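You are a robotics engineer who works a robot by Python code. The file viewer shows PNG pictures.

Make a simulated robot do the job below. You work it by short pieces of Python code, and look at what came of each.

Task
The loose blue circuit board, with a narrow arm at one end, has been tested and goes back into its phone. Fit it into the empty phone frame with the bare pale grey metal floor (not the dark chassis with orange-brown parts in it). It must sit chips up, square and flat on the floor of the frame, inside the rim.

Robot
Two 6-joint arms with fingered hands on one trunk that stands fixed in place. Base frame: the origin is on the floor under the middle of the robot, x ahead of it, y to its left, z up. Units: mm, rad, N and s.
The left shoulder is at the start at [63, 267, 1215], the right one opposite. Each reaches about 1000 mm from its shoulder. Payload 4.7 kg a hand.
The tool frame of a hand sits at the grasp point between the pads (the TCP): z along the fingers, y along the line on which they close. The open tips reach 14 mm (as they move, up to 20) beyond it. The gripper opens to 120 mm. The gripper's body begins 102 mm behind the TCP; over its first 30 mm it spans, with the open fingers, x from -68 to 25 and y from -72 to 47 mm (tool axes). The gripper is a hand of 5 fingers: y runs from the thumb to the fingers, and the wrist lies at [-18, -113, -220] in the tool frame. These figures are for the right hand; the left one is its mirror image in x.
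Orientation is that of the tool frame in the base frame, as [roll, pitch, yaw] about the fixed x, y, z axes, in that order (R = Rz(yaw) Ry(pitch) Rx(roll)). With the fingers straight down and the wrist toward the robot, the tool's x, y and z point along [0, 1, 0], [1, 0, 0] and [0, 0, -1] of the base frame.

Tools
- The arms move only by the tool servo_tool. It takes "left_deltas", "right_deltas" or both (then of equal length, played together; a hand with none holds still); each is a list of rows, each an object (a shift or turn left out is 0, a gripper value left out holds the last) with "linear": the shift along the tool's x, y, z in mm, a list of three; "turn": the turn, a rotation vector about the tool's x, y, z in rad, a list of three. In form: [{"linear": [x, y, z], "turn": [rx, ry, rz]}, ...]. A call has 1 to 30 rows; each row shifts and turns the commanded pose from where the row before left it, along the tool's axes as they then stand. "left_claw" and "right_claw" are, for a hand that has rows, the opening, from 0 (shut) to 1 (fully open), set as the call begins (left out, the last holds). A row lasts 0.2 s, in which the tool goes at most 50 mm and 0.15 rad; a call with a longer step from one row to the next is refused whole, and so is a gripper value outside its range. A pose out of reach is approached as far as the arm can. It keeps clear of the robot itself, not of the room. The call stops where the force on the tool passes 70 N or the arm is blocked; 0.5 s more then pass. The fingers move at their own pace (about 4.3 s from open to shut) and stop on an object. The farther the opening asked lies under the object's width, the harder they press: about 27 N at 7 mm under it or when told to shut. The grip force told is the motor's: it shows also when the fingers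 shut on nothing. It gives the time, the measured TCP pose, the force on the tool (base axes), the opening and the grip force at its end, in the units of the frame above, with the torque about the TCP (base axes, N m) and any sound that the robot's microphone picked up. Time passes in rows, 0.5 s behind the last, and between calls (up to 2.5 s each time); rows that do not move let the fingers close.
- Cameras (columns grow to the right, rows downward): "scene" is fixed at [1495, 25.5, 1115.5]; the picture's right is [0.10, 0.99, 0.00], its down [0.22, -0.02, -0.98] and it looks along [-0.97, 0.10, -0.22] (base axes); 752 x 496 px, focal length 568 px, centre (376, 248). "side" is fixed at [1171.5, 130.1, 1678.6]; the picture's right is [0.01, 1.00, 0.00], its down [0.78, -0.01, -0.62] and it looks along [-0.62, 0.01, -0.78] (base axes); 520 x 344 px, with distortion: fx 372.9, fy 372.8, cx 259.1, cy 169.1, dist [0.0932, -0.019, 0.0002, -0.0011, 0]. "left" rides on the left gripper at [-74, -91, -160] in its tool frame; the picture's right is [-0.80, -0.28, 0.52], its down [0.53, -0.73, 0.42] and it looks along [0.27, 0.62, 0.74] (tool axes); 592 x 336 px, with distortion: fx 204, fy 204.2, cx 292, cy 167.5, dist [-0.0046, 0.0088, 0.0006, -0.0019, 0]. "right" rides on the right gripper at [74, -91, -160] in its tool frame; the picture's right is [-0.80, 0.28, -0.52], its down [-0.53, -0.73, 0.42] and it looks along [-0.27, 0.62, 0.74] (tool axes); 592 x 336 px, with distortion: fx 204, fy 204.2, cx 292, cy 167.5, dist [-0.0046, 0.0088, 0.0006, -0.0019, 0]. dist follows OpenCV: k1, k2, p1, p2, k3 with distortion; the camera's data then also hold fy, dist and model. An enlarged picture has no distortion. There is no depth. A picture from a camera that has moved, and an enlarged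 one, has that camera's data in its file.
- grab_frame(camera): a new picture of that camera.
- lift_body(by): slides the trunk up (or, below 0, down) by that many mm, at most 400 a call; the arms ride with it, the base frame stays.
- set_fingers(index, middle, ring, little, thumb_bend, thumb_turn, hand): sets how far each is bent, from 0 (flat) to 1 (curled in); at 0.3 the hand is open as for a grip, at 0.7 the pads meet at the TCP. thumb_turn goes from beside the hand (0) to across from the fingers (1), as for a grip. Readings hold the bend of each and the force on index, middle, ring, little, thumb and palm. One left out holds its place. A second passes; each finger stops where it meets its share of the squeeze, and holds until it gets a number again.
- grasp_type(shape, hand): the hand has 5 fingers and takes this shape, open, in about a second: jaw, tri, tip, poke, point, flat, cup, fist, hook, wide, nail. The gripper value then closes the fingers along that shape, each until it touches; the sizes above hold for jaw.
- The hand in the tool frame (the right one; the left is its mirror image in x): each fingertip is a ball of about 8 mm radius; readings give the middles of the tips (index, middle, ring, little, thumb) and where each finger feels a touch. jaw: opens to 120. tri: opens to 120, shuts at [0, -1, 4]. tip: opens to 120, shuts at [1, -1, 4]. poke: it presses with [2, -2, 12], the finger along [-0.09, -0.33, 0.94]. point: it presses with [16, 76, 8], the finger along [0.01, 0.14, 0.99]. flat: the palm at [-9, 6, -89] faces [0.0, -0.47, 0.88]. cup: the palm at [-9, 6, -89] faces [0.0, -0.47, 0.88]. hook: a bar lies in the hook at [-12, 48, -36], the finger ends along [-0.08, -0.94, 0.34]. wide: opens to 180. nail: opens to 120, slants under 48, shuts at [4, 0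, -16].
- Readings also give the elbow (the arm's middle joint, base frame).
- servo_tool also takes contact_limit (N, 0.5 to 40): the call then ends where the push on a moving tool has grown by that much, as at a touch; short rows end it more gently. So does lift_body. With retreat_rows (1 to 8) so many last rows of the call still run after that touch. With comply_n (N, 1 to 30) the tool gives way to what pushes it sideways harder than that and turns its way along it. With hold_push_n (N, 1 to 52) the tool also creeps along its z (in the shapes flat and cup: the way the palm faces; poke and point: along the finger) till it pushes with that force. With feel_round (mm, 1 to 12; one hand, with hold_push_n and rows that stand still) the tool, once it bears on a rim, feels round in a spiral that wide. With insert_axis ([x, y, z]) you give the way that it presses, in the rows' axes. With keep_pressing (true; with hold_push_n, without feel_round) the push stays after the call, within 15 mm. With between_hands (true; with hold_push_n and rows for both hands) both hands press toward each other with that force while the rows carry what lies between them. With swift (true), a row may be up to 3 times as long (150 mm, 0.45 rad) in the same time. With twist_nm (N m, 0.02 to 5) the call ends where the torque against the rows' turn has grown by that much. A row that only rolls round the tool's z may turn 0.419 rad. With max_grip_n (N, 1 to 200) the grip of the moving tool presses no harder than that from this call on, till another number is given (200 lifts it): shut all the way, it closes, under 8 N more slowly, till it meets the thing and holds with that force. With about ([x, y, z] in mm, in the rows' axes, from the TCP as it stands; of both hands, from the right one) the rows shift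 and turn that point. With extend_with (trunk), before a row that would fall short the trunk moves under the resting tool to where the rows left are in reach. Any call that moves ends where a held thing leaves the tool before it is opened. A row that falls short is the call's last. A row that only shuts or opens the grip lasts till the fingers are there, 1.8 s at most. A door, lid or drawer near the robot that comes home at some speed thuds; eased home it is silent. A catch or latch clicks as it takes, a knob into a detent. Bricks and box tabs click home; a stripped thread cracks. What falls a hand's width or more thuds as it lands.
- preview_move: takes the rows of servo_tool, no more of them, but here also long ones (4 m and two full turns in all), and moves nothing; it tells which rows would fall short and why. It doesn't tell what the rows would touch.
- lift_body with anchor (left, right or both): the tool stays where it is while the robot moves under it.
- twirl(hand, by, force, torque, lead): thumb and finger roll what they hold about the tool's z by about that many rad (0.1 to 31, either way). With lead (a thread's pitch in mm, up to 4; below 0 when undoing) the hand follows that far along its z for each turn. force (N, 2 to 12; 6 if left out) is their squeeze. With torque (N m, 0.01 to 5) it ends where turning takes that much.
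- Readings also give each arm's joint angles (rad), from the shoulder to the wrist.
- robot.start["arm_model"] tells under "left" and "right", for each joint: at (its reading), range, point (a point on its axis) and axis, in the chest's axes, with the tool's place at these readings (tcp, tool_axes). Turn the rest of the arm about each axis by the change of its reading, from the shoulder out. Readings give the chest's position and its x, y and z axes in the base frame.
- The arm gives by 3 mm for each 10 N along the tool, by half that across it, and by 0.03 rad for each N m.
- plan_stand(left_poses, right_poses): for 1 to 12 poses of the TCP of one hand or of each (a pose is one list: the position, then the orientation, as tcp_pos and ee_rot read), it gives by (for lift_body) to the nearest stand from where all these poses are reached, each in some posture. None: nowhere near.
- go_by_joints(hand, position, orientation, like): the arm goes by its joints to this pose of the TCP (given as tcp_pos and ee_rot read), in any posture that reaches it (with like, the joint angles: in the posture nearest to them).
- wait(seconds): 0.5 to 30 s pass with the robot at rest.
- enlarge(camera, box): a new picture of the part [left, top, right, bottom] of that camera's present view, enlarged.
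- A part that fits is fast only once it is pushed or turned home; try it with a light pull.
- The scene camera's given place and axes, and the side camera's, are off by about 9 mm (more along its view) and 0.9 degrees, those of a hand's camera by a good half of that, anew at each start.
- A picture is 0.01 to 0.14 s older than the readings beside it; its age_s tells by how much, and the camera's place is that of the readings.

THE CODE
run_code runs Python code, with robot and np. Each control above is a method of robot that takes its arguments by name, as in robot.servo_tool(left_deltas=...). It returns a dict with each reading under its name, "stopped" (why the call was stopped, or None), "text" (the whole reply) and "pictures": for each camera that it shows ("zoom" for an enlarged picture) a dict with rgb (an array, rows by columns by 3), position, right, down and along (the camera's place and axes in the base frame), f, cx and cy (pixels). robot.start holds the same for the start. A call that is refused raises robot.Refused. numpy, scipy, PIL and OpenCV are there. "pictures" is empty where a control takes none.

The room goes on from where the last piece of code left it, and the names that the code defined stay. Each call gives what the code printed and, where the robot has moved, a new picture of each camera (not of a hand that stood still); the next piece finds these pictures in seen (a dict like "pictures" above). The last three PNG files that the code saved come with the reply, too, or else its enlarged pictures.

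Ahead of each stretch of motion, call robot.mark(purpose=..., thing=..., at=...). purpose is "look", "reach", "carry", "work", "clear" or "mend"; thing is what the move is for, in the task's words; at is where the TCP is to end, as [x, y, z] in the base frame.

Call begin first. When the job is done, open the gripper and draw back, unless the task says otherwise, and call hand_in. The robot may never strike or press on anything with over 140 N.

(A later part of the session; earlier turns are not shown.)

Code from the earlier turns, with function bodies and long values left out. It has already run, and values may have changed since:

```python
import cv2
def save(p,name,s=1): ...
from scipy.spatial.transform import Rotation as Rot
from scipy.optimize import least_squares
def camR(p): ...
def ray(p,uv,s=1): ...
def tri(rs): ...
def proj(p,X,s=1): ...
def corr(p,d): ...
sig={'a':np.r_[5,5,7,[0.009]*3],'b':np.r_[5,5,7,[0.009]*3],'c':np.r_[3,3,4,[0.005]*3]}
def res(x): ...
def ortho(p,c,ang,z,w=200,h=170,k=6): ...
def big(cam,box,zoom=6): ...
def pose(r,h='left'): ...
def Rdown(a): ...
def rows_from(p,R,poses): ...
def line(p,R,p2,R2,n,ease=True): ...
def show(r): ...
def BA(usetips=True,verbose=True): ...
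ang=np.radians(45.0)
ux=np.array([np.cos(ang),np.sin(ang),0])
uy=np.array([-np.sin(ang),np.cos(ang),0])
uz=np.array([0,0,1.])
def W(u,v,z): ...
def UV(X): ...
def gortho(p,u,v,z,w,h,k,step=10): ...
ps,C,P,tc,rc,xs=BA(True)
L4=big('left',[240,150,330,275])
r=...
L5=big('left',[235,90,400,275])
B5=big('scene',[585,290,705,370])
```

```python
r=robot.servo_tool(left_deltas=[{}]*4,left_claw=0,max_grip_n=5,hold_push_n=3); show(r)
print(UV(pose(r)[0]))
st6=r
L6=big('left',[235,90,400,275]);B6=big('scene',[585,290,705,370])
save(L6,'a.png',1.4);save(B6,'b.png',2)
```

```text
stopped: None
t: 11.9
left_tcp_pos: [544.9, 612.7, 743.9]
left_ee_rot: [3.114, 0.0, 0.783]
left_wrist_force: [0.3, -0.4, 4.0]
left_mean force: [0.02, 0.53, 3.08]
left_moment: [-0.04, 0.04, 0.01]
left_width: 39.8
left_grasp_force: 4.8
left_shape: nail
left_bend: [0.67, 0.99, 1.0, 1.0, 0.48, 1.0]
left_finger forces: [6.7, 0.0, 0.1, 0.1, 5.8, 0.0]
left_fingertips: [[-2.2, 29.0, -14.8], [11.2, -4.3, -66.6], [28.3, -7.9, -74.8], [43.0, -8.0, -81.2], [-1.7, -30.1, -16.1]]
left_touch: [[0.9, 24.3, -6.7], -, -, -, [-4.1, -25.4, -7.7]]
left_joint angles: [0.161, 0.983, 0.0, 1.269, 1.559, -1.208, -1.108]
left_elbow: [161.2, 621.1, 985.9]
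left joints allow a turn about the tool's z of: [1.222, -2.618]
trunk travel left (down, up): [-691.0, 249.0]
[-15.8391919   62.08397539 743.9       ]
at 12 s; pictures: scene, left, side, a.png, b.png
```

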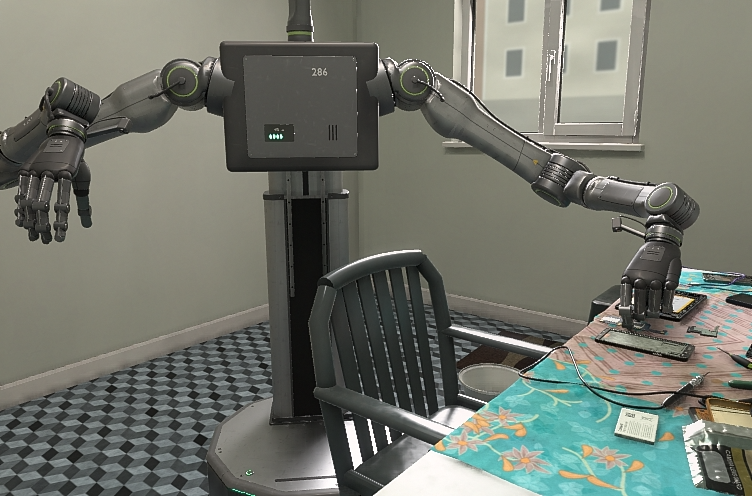

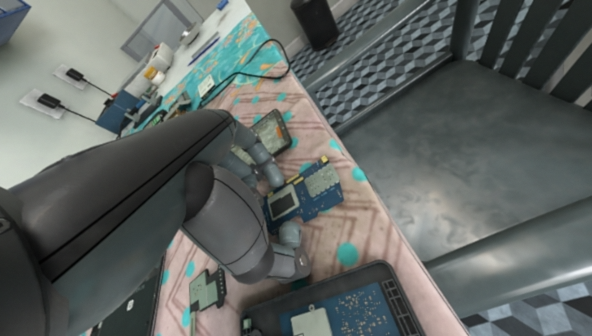

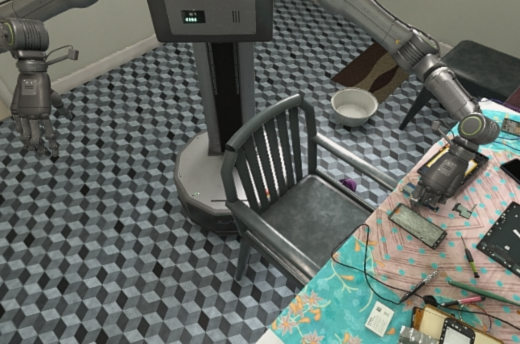

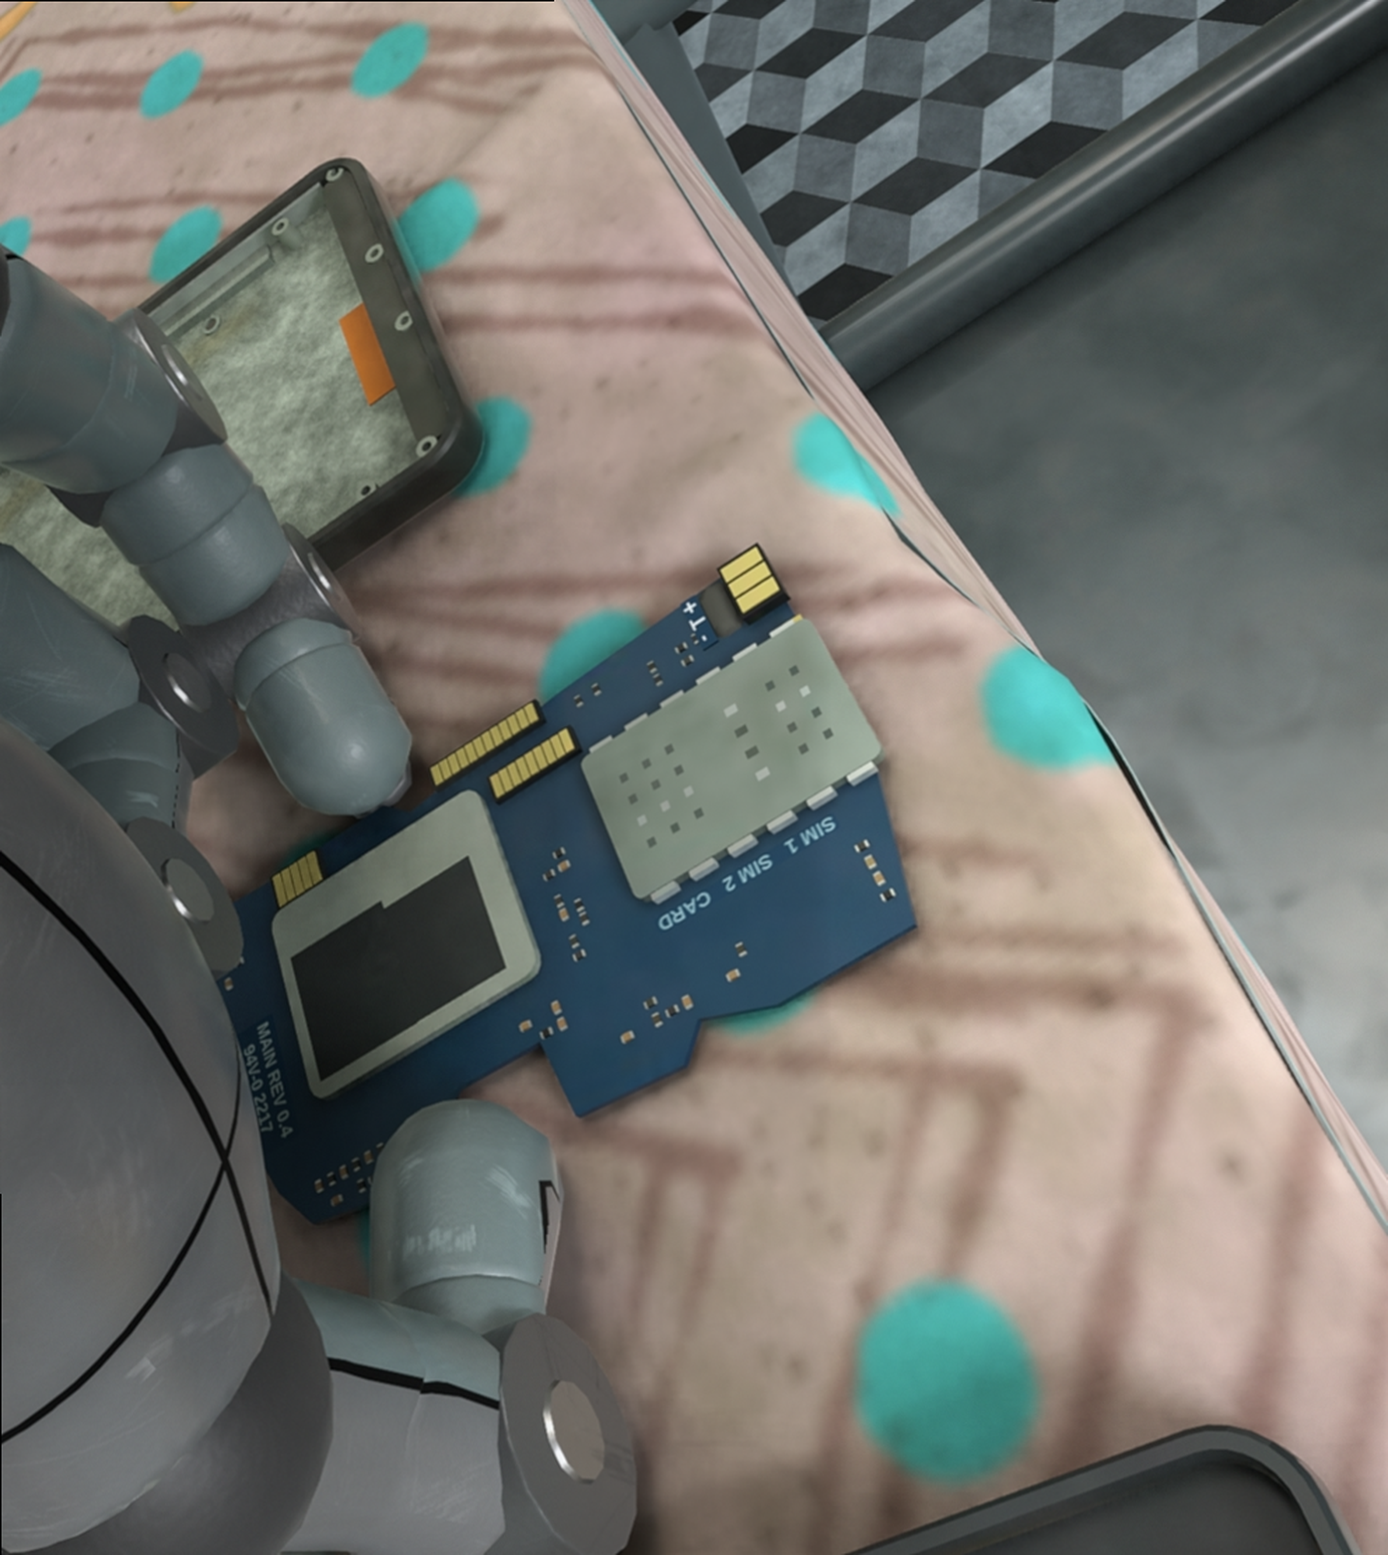

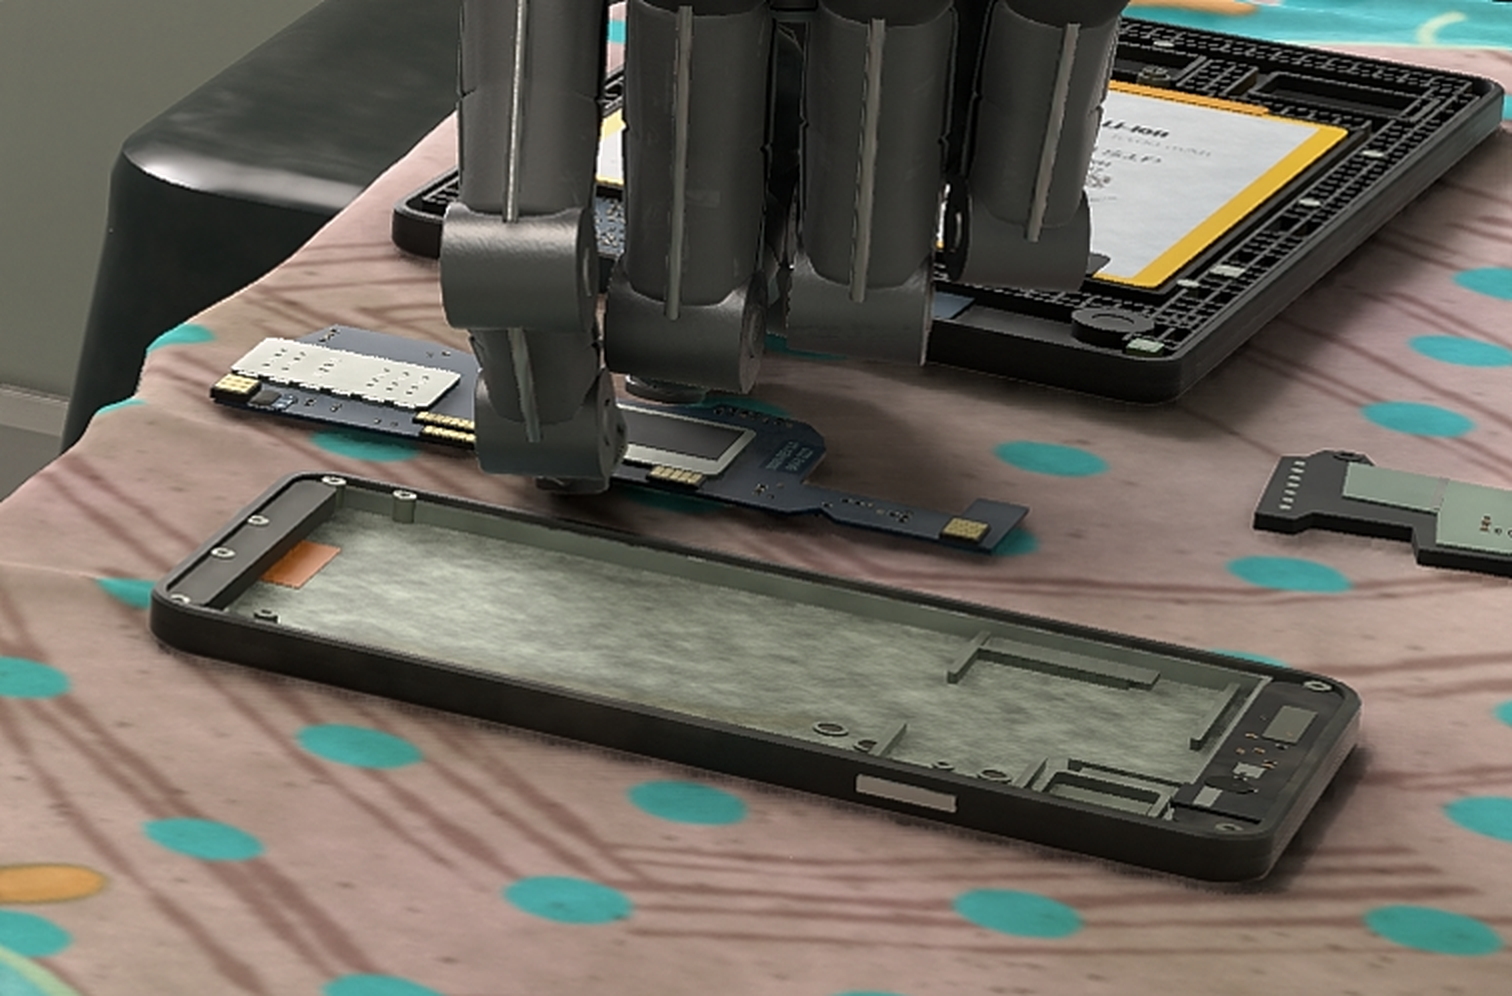

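```python
p,R=pose(st6)
robot.mark(purpose='carry',thing='blue circuit board',at=(p+[0,0,24]).tolist())
rows=[{'linear':(R.T@np.array([0,0,d])).tolist()} for d in (2,4,6,7,5)]
r=robot.servo_tool(left_deltas=rows); show(r)
print(UV(pose(r)[0]))
st7=r
L7=big('left',[235,90,400,275]);B7=big('scene',[585,290,705,370])
save(L7,'a.png',1.4);save(B7,'b.png',2)
```

```text
stopped: None
t: 13.3
left_tcp_pos: [545.7, 612.8, 766.8]
left_ee_rot: [3.114, 0.0, 0.783]
left_wrist_force: [0.2, -0.2, -0.4]
left_moment: [0.05, -0.02, 0.02]
left_width: 39.2
left_grasp_force: 5.0
left_shape: nail
left_bend: [0.67, 1.0, 1.0, 1.0, 0.48, 1.0]
left_finger forces: [4.6, 0.0, 0.1, 0.1, 4.5, 0.0]
left_fingertips: [[-3.1, 28.2, -14.5], [10.6, -3.6, -68.0], [30.6, -6.2, -76.2], [43.3, -7.7, -81.5], [-1.7, -30.1, -16.1]]
left_touch: [[2.9, 22.4, -6.8], -, -, -, [-4.1, -23.9, -8.1]]
left_joint angles: [0.154, 1.018, 0.0, 1.318, 1.578, -1.213, -1.061]
left_elbow: [155.2, 627.8, 997.3]
left joints allow a turn about the tool's z of: [1.047, -2.443]
trunk travel left (down, up): [-691.0, 249.0]
[-15.2027958   61.58900064 766.8       ]
at 13 s; pictures: scene, left, side, a.png, b.png
```

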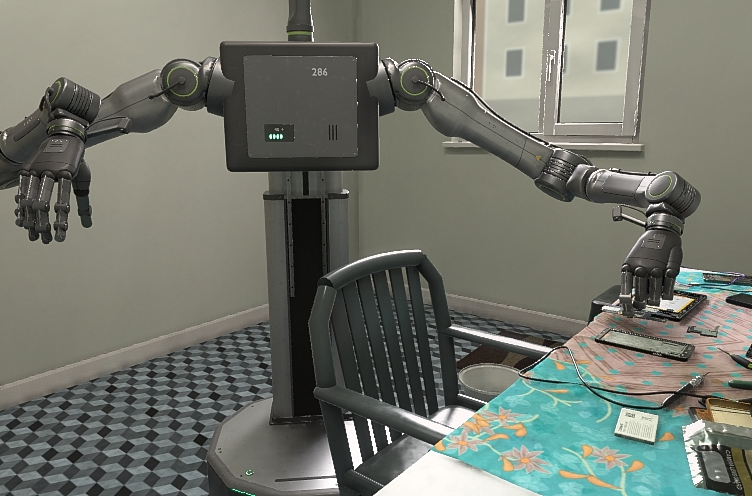

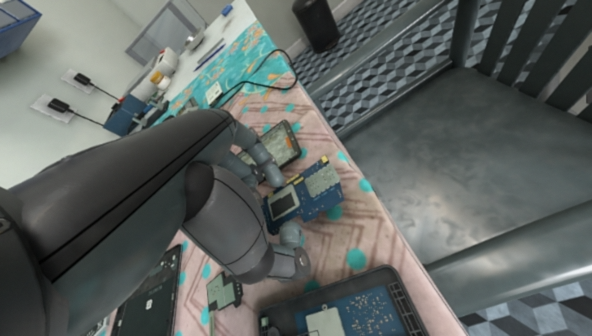

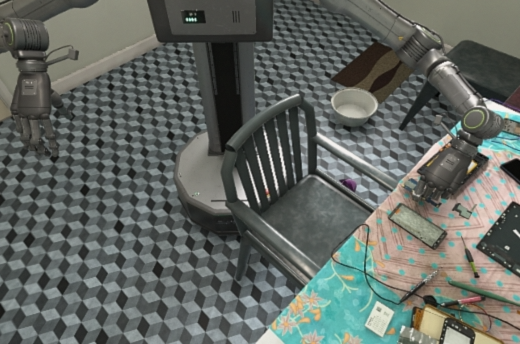

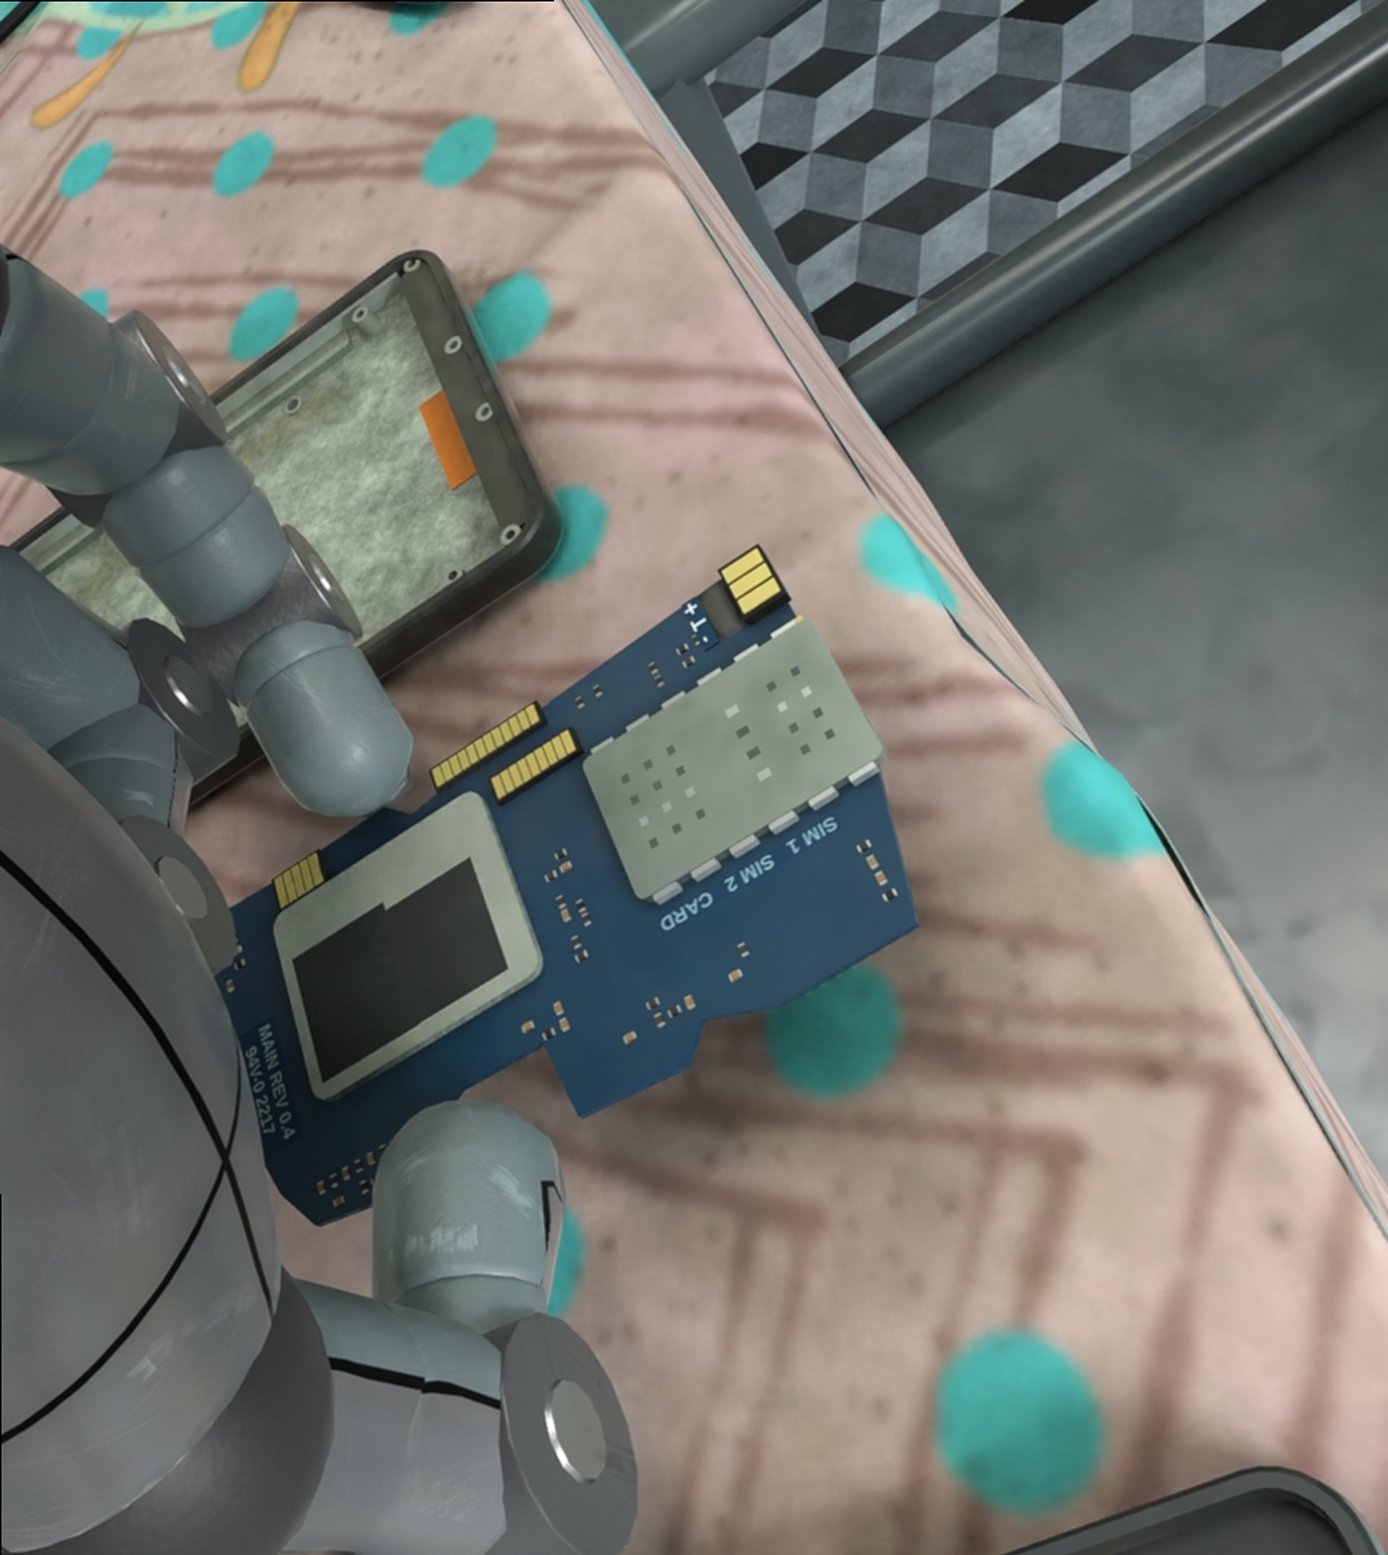

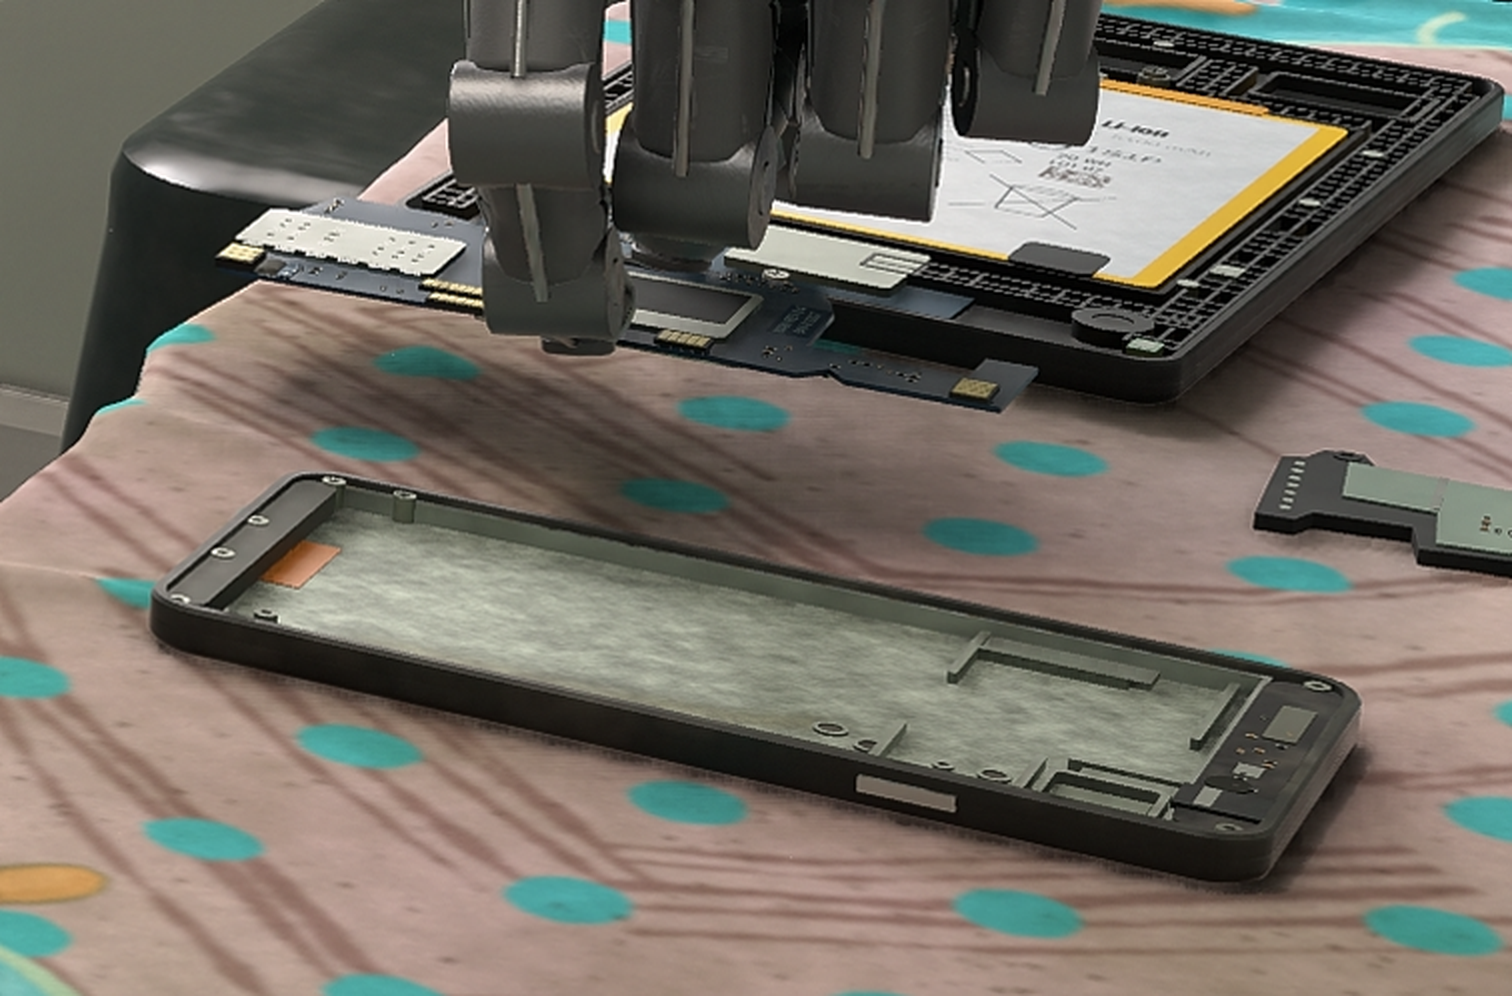

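```python
def fixcam(pic,cam): return corr(pic,(xs[0:6] if cam=='side' else xs[6:12])*sig['a'])
BC=W(-14.0,66.7,752.8)  # board centre at its first place
FC=W(22.8,-34.4,754.1)
def solve(st,views,free_frame=False):
    # views: list of (pic, scale, cam, obs)
    p0,R0=pose(st)
    def un(x):
        p=p0+x[:3];R=R0@Rot.from_rotvec(x[3:6]*1e-3).as_matrix()
        Rb=Rot.from_rotvec(x[9:12]*1e-3).as_matrix();tb=x[6:9]
        Rf=Rot.from_rotvec([0,0,x[14]*1e-3]).as_matrix();tf=np.r_[x[12:14],0]
        cs=[]
        for pic,s,cam,o in views:
            if cam=='left':
                q=dict(pic);q['position']=p+R@tc;q['right'],q['down'],q['along']=(R@rc).T
            else: q=fixcam(pic,cam)
            cs.append(q)
        return p,R,Rb,tb,Rf,tf,cs
    def f(x):
        p,R,Rb,tb,Rf,tf,cs=un(x);r=list(x[:3]/0.8)+list(x[3:6]/2)+list(x[12:15]*(0.01 if free_frame else 100))
        for q,(pic,s,cam,o) in zip(cs,views):
            Xs=np.array([p+R@P[k] if k[0]=='P' else (BC+tb+Rb@(P[k]-BC) if k[0] in 'GBC' else (P[k] if k[0]=='D' else FC+tf+Rf@(P[k]-FC))) for k in o])
            r+=list(((proj(q,Xs,s)-np.array(list(o.values())))/1.2).ravel())
        return np.array(r)
    x0=np.zeros(15);x0[6:9]=p0-pose(st6)[0]
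    s=least_squares(f,x0,loss='soft_l1',f_scale=2)
    p,R,Rb,tb,Rf,tf,cs=un(s.x)
    rv=np.degrees(Rot.from_matrix(Rb).as_rotvec())
    print('tcp',UV(p).round(1),'board centre',UV(BC+tb).round(1),'rot deg about u,v,z',np.round([rv@ux,rv@uy,rv[2]],2),'frame shift',np.round([tf@ux,tf@uy,np.degrees(s.x[14]*1e-3)],2),'res',np.abs(s.fun).max().round(1))
    return p,R,Rb,BC+tb,cs
p7,R7,Rb7,bc7,cs=solve(st7,[(L7,1.4,'left',dict(S1=(511,533),S2=(484,412),S3=(453,345),S4=(411,265),H2=(293,405),H3=(360,314),O1=(454,490),O2=(419,404),D3=(459,151),G2=(751,581),G3=(299,879),B1=(917,925),B3=(583,1115),C1=(471,858),C2=(507,971),C3=(293,957))),
 (B7,2,'scene',dict(G1=(975,385),G2=(241,252),G3=(684,339),S1=(334,481),S5=(1316,685),S6=(1227,828)))])
# frame heading from the straight inner rim line, board heading from the can's edges
def edge_angle(p,z,u0,u1,v0,v1,sign,k=20):
    im=ortho(p,W((u0+u1)/2,(v0+v1)/2,0),ang,z,u1-u0,v1-v0,k).astype(float).mean(2)
    g=cv2.GaussianBlur(im,(0,0),2);g=np.gradient(g,axis=0)*sign
    y=g.argmax(0);u=np.arange(len(y))/k+u0;v=v1-y/k
    c=np.polyfit(u,v,1)
    for i in range(4):
        m=np.abs(v-np.polyval(c,u))<max(0.15,np.std(v-np.polyval(c,u)));c=np.polyfit(u[m],v[m],1)
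    return np.round([np.degrees(np.arctan(c[0])),np.polyval(c,(u0+u1)/2),m.mean()],2)
print('top rim',edge_angle(C['L0'],758,-24,84,-3,1,1),'bottom rim',edge_angle(C['L0'],758,-36,78,-70,-66,-1))
print('can',edge_angle(C['L2'],754.2,-23,-1,70,73,-1),edge_angle(C['L0'],754.2,-23,-1,70,73,-1))
```

```text
tcp [-15.1  61.9 766.5] board centre [-15.5  63.5 774.4] rot deg about u,v,z [-0.52 -0.3   0.52] frame shift [-0. -0. -0.] res 1.9
top rim [-0.15 -1.02  1.  ] bottom rim [ -0.17 -67.98   1.  ]
can [ 0.21 72.19  1.  ] [ 0.17 72.32  1.  ]
at 13 s; pictures: none, as the robot has not moved
```

```python
dR=Rot.from_rotvec(np.radians(-0.85)*uz+np.radians(0.2)*ux+np.radians(0.15)*uy).as_matrix()
Rt=dR@R7
pt=W(21.9,-35.3,755.0)
robot.mark(purpose='carry',thing='blue circuit board',at=pt.tolist())
n=11;path=line(p7,R7,pt,Rt,n)
path=[(np.r_[q[:2],p7[2]+(pt[2]-p7[2])*(lambda s:s*s*(3-2*s))(np.clip(((i+1)/n-0.5)/0.5,0,1))],Rq) for i,(q,Rq) in enumerate(path)]
r=robot.servo_tool(left_deltas=rows_from(p7,R7,path)); show(r)
print(UV(pose(r)[0]))
st8=r
L8=big('left',[235,110,400,275]);B8=big('scene',[585,290,705,370]);A8=big('side',[378,195,464,252])
save(L8,'a.png',1.4);save(B8,'b.png',2);save(A8,'c.png',3)
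```

```text
stopped: None
t: 15.9
left_tcp_pos: [641.9, 571.1, 753.2]
left_ee_rot: [3.116, 0.006, 0.774]
left_wrist_force: [-0.5, 0.4, -0.5]
left_moment: [0.0, 0.02, 0.01]
left_width: 39.2
left_grasp_force: 4.7
left_shape: nail
left_bend: [0.68, 1.0, 1.0, 1.0, 0.48, 1.0]
left_finger forces: [4.6, 0.0, 0.0, 0.0, 4.5, 0.0]
left_fingertips: [[-3.1, 28.2, -14.5], [10.6, -3.6, -68.0], [30.6, -6.2, -76.2], [43.3, -7.7, -81.5], [-1.7, -30.1, -16.1]]
left_touch: [[3.7, 23.1, -6.9], -, -, -, [-4.5, -24.4, -7.6]]
left_joint angles: [0.412, 0.845, 0.0, 1.1, 1.374, -1.3, -1.086]
left_elbow: [253.5, 571.5, 974.0]
left joints allow a turn about the tool's z of: [0.698, -2.793]
trunk travel left (down, up): [-691.0, 249.0]
[ 23.33452378 -35.92102448 753.2       ]
at 16 s; pictures: scene, left, side, a.png, b.png, c.png
```

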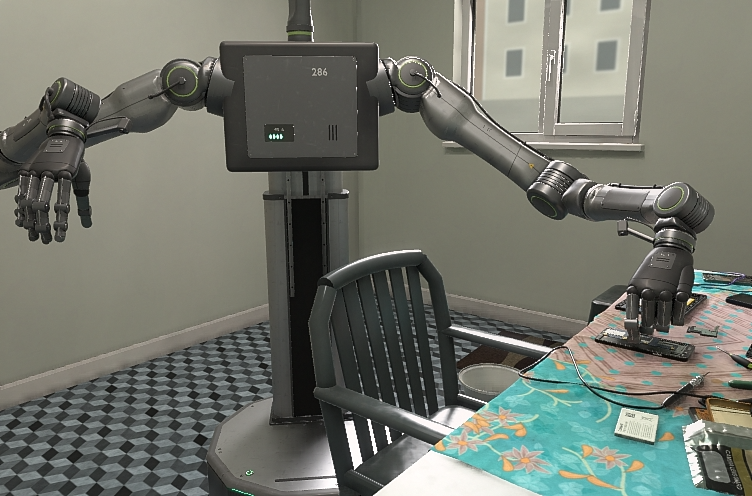

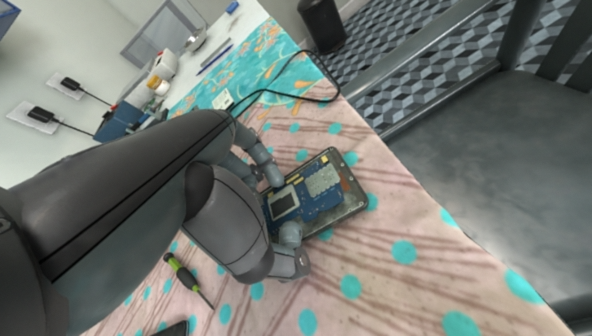

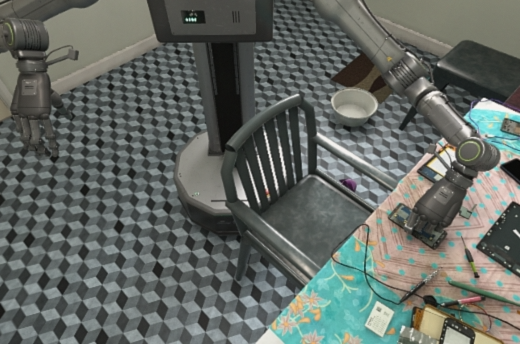

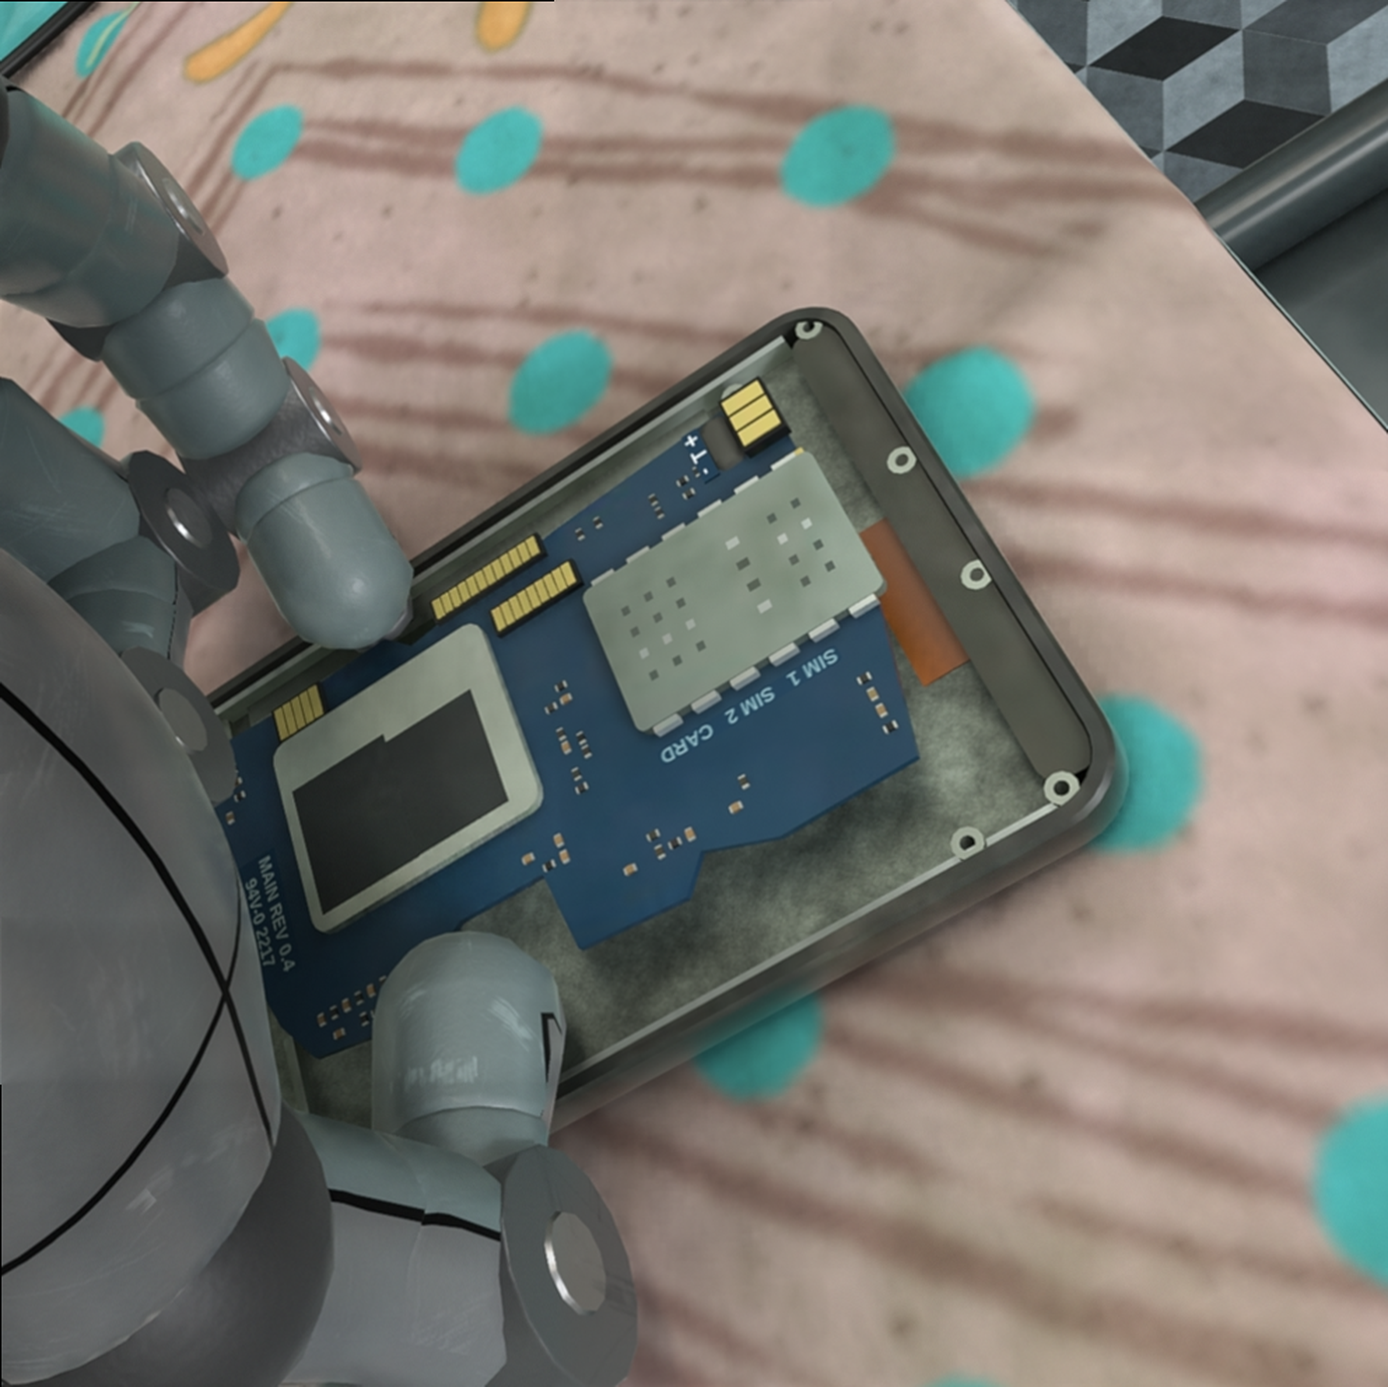

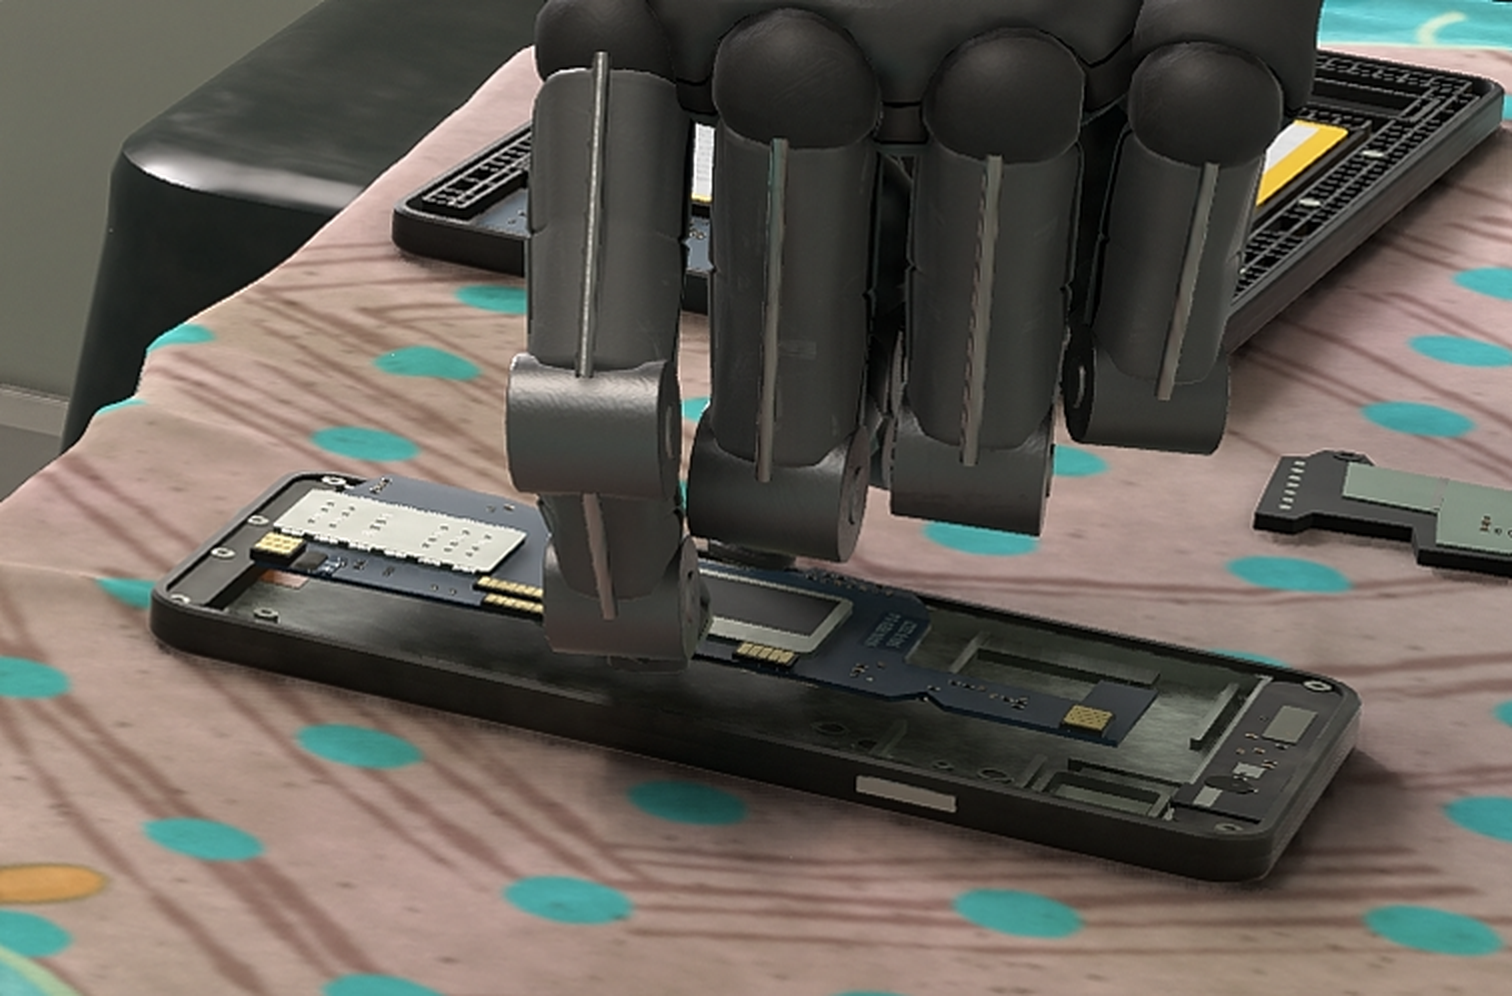

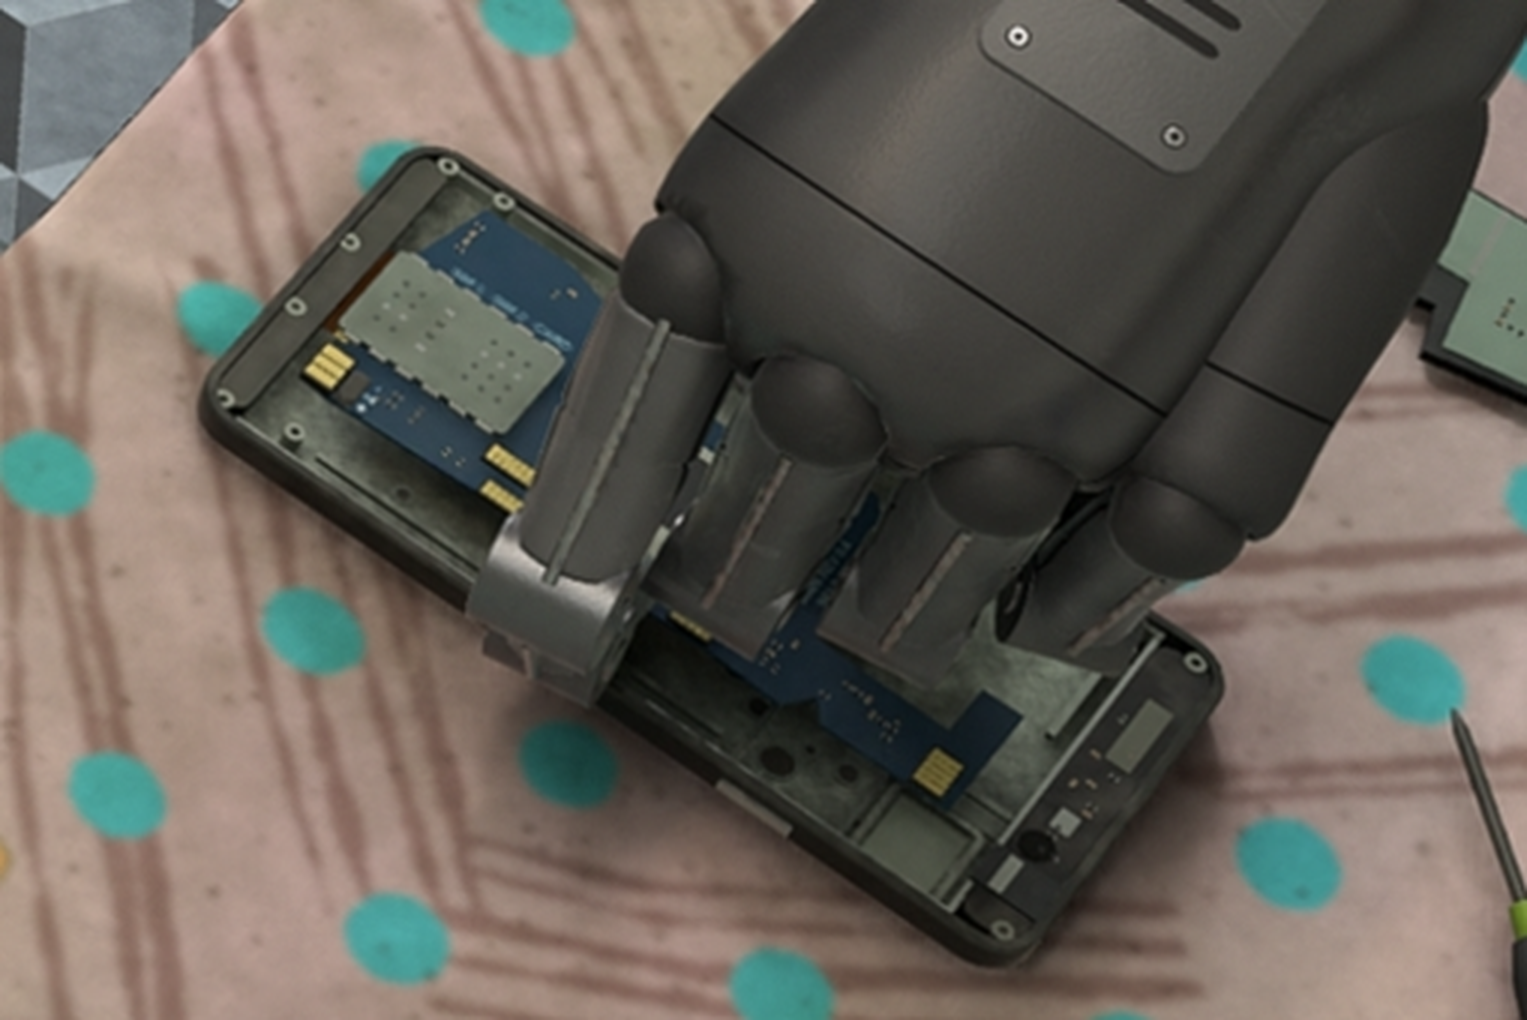

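```python
p8,R8,Rb8,bc8,cs=solve(st8,[(L8,1.4,'left',dict(S1=(1061,788),S2=(975,574),S3=(901,459),S4=(808,327),S7=(967,842),O1=(923,685),D3=(838,155),D1=(560,382),G2=(752,413),G3=(299,711),B1=(918,757),B3=(583,947),C1=(471,690),C2=(508,803),C3=(293,789))),
 (B8,2,'scene',dict(G1=(1088,716),G2=(278,543),G3=(765,652),S1=(334,481),S5=(1316,685),S6=(1227,828))),
 (A8,3,'side',dict(G1=(938,773),G2=(329,367),B1=(490,209),B2=(1022,716),S1=(448,165),S5=(1195,662),S6=(1002,930),P3=(1018,36),P4=(1174,135)))])
outl=np.array([(-70.3,42.3),(-70.3,73),(-65.8,90.8),(-26.6,90.6),(-25.3,81.3),(-14,81.3),(-6.3,88.1),(7.3,86.2),(12.5,75),(12.8,56.5),(35,56.5),(35,66.3),(42.3,66.3),(42.3,43.8),(14,42.7)])
Xo=np.array([bc8+Rb8@(W(u,v,752.8)-BC) for u,v in outl]);print(UV(Xo).round(1))
print(UV([p8+R8@np.array(t) for t in ([3.3,22.8,-6.9],[-4.3,-24.2,-7.8],[-3,28.4,-14.6],[-1.7,-30.1,-16.1])]).round(1))
```

```text
tcp [ 21.8 -35.6 754.8] board centre [ 21.4 -33.8 763. ] rot deg about u,v,z [-0.13  0.03 -0.05] frame shift [ 0. -0. -0.] res 4.0
[[-34.9 -58.2 763.1]
 [-34.9 -27.5 763. ]
 [-30.4  -9.7 763. ]
 [  8.8  -9.9 762.9]
 [ 10.1 -19.2 763. ]
 [ 21.4 -19.2 763. ]
 [ 29.1 -12.4 762.9]
 [ 42.7 -14.4 762.9]
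 [ 47.9 -25.6 763. ]
 [ 48.2 -44.1 763. ]
 [ 70.4 -44.1 763. ]
 [ 70.4 -34.3 763. ]
 [ 77.7 -34.3 763. ]
 [ 77.7 -56.8 763. ]
 [ 49.4 -57.9 763. ]]
[[ 24.9 -58.3 762.3]
 [ 17.8 -11.2 762. ]
 [ 18.6 -63.6 770.1]
 [ 20.5  -5.1 770.1]]
at 16 s; pictures: none, as the robot has not moved
```

```python
Rt2=Rot.from_rotvec(np.radians(-0.25)*uz).as_matrix()@R8
pe=W(22.2,-35.6,748.0)
robot.mark(purpose='carry',thing='blue circuit board',at=pe.tolist())
path=line(p8,R8,np.r_[pe[:2],p8[2]-4],Rt2,2,False)+[(np.r_[pe[:2],p8[2]-4-0.6*i],Rt2) for i in range(1,10)]
r=robot.servo_tool(left_deltas=rows_from(p8,R8,path),contact_limit=2.0); show(r)
print(UV(pose(r)[0]))
st9=r
L9=big('left',[235,110,400,275]);B9=big('scene',[585,290,705,370]);A9=big('side',[378,195,464,252])
save(L9,'a.png',1.4);save(B9,'b.png',2);save(A9,'c.png',3)
```

```text
stopped: stopped in row 5 (left hand): the force on the tool changed by as much as was asked; the commanded pose now lies on the row's line, as far along as the tool got
t: 17.4
left_tcp_pos: [640.8, 571.8, 751.7]
left_ee_rot: [3.117, 0.005, 0.766]
left_wrist_force: [-0.9, 0.4, 0.5]
left_moment: [0.04, 0.02, -0.01]
left_width: 39.3
left_grasp_force: 4.6
left_shape: nail
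left_bend: [0.67, 1.0, 1.0, 1.0, 0.48, 1.0]
left_finger forces: [4.6, 0.0, 0.1, 0.0, 5.2, 0.0]
left_fingertips: [[-2.2, 27.6, -14.1], [10.6, -3.6, -68.0], [30.6, -6.2, -76.2], [43.3, -7.7, -81.5], [-1.7, -30.1, -16.1]]
left_touch: [[2.8, 22.8, -7.0], -, -, -, [-2.6, -25.0, -8.3]]
left_joint angles: [0.417, 0.84, 0.0, 1.082, 1.374, -1.304, -1.107]
left_elbow: [259.0, 570.3, 973.9]
left joints allow a turn about the tool's z of: [0.698, -2.793]
trunk travel left (down, up): [-691.0, 249.0]
stopped in row 5 (left hand): the force on the tool changed by as much as was asked; the commanded pose now lies on the row's line, as far along as the tool got
[ 23.05168107 -34.64823228 751.7       ]
at 17 s; pictures: scene, left, side, a.png, b.png, c.png
```

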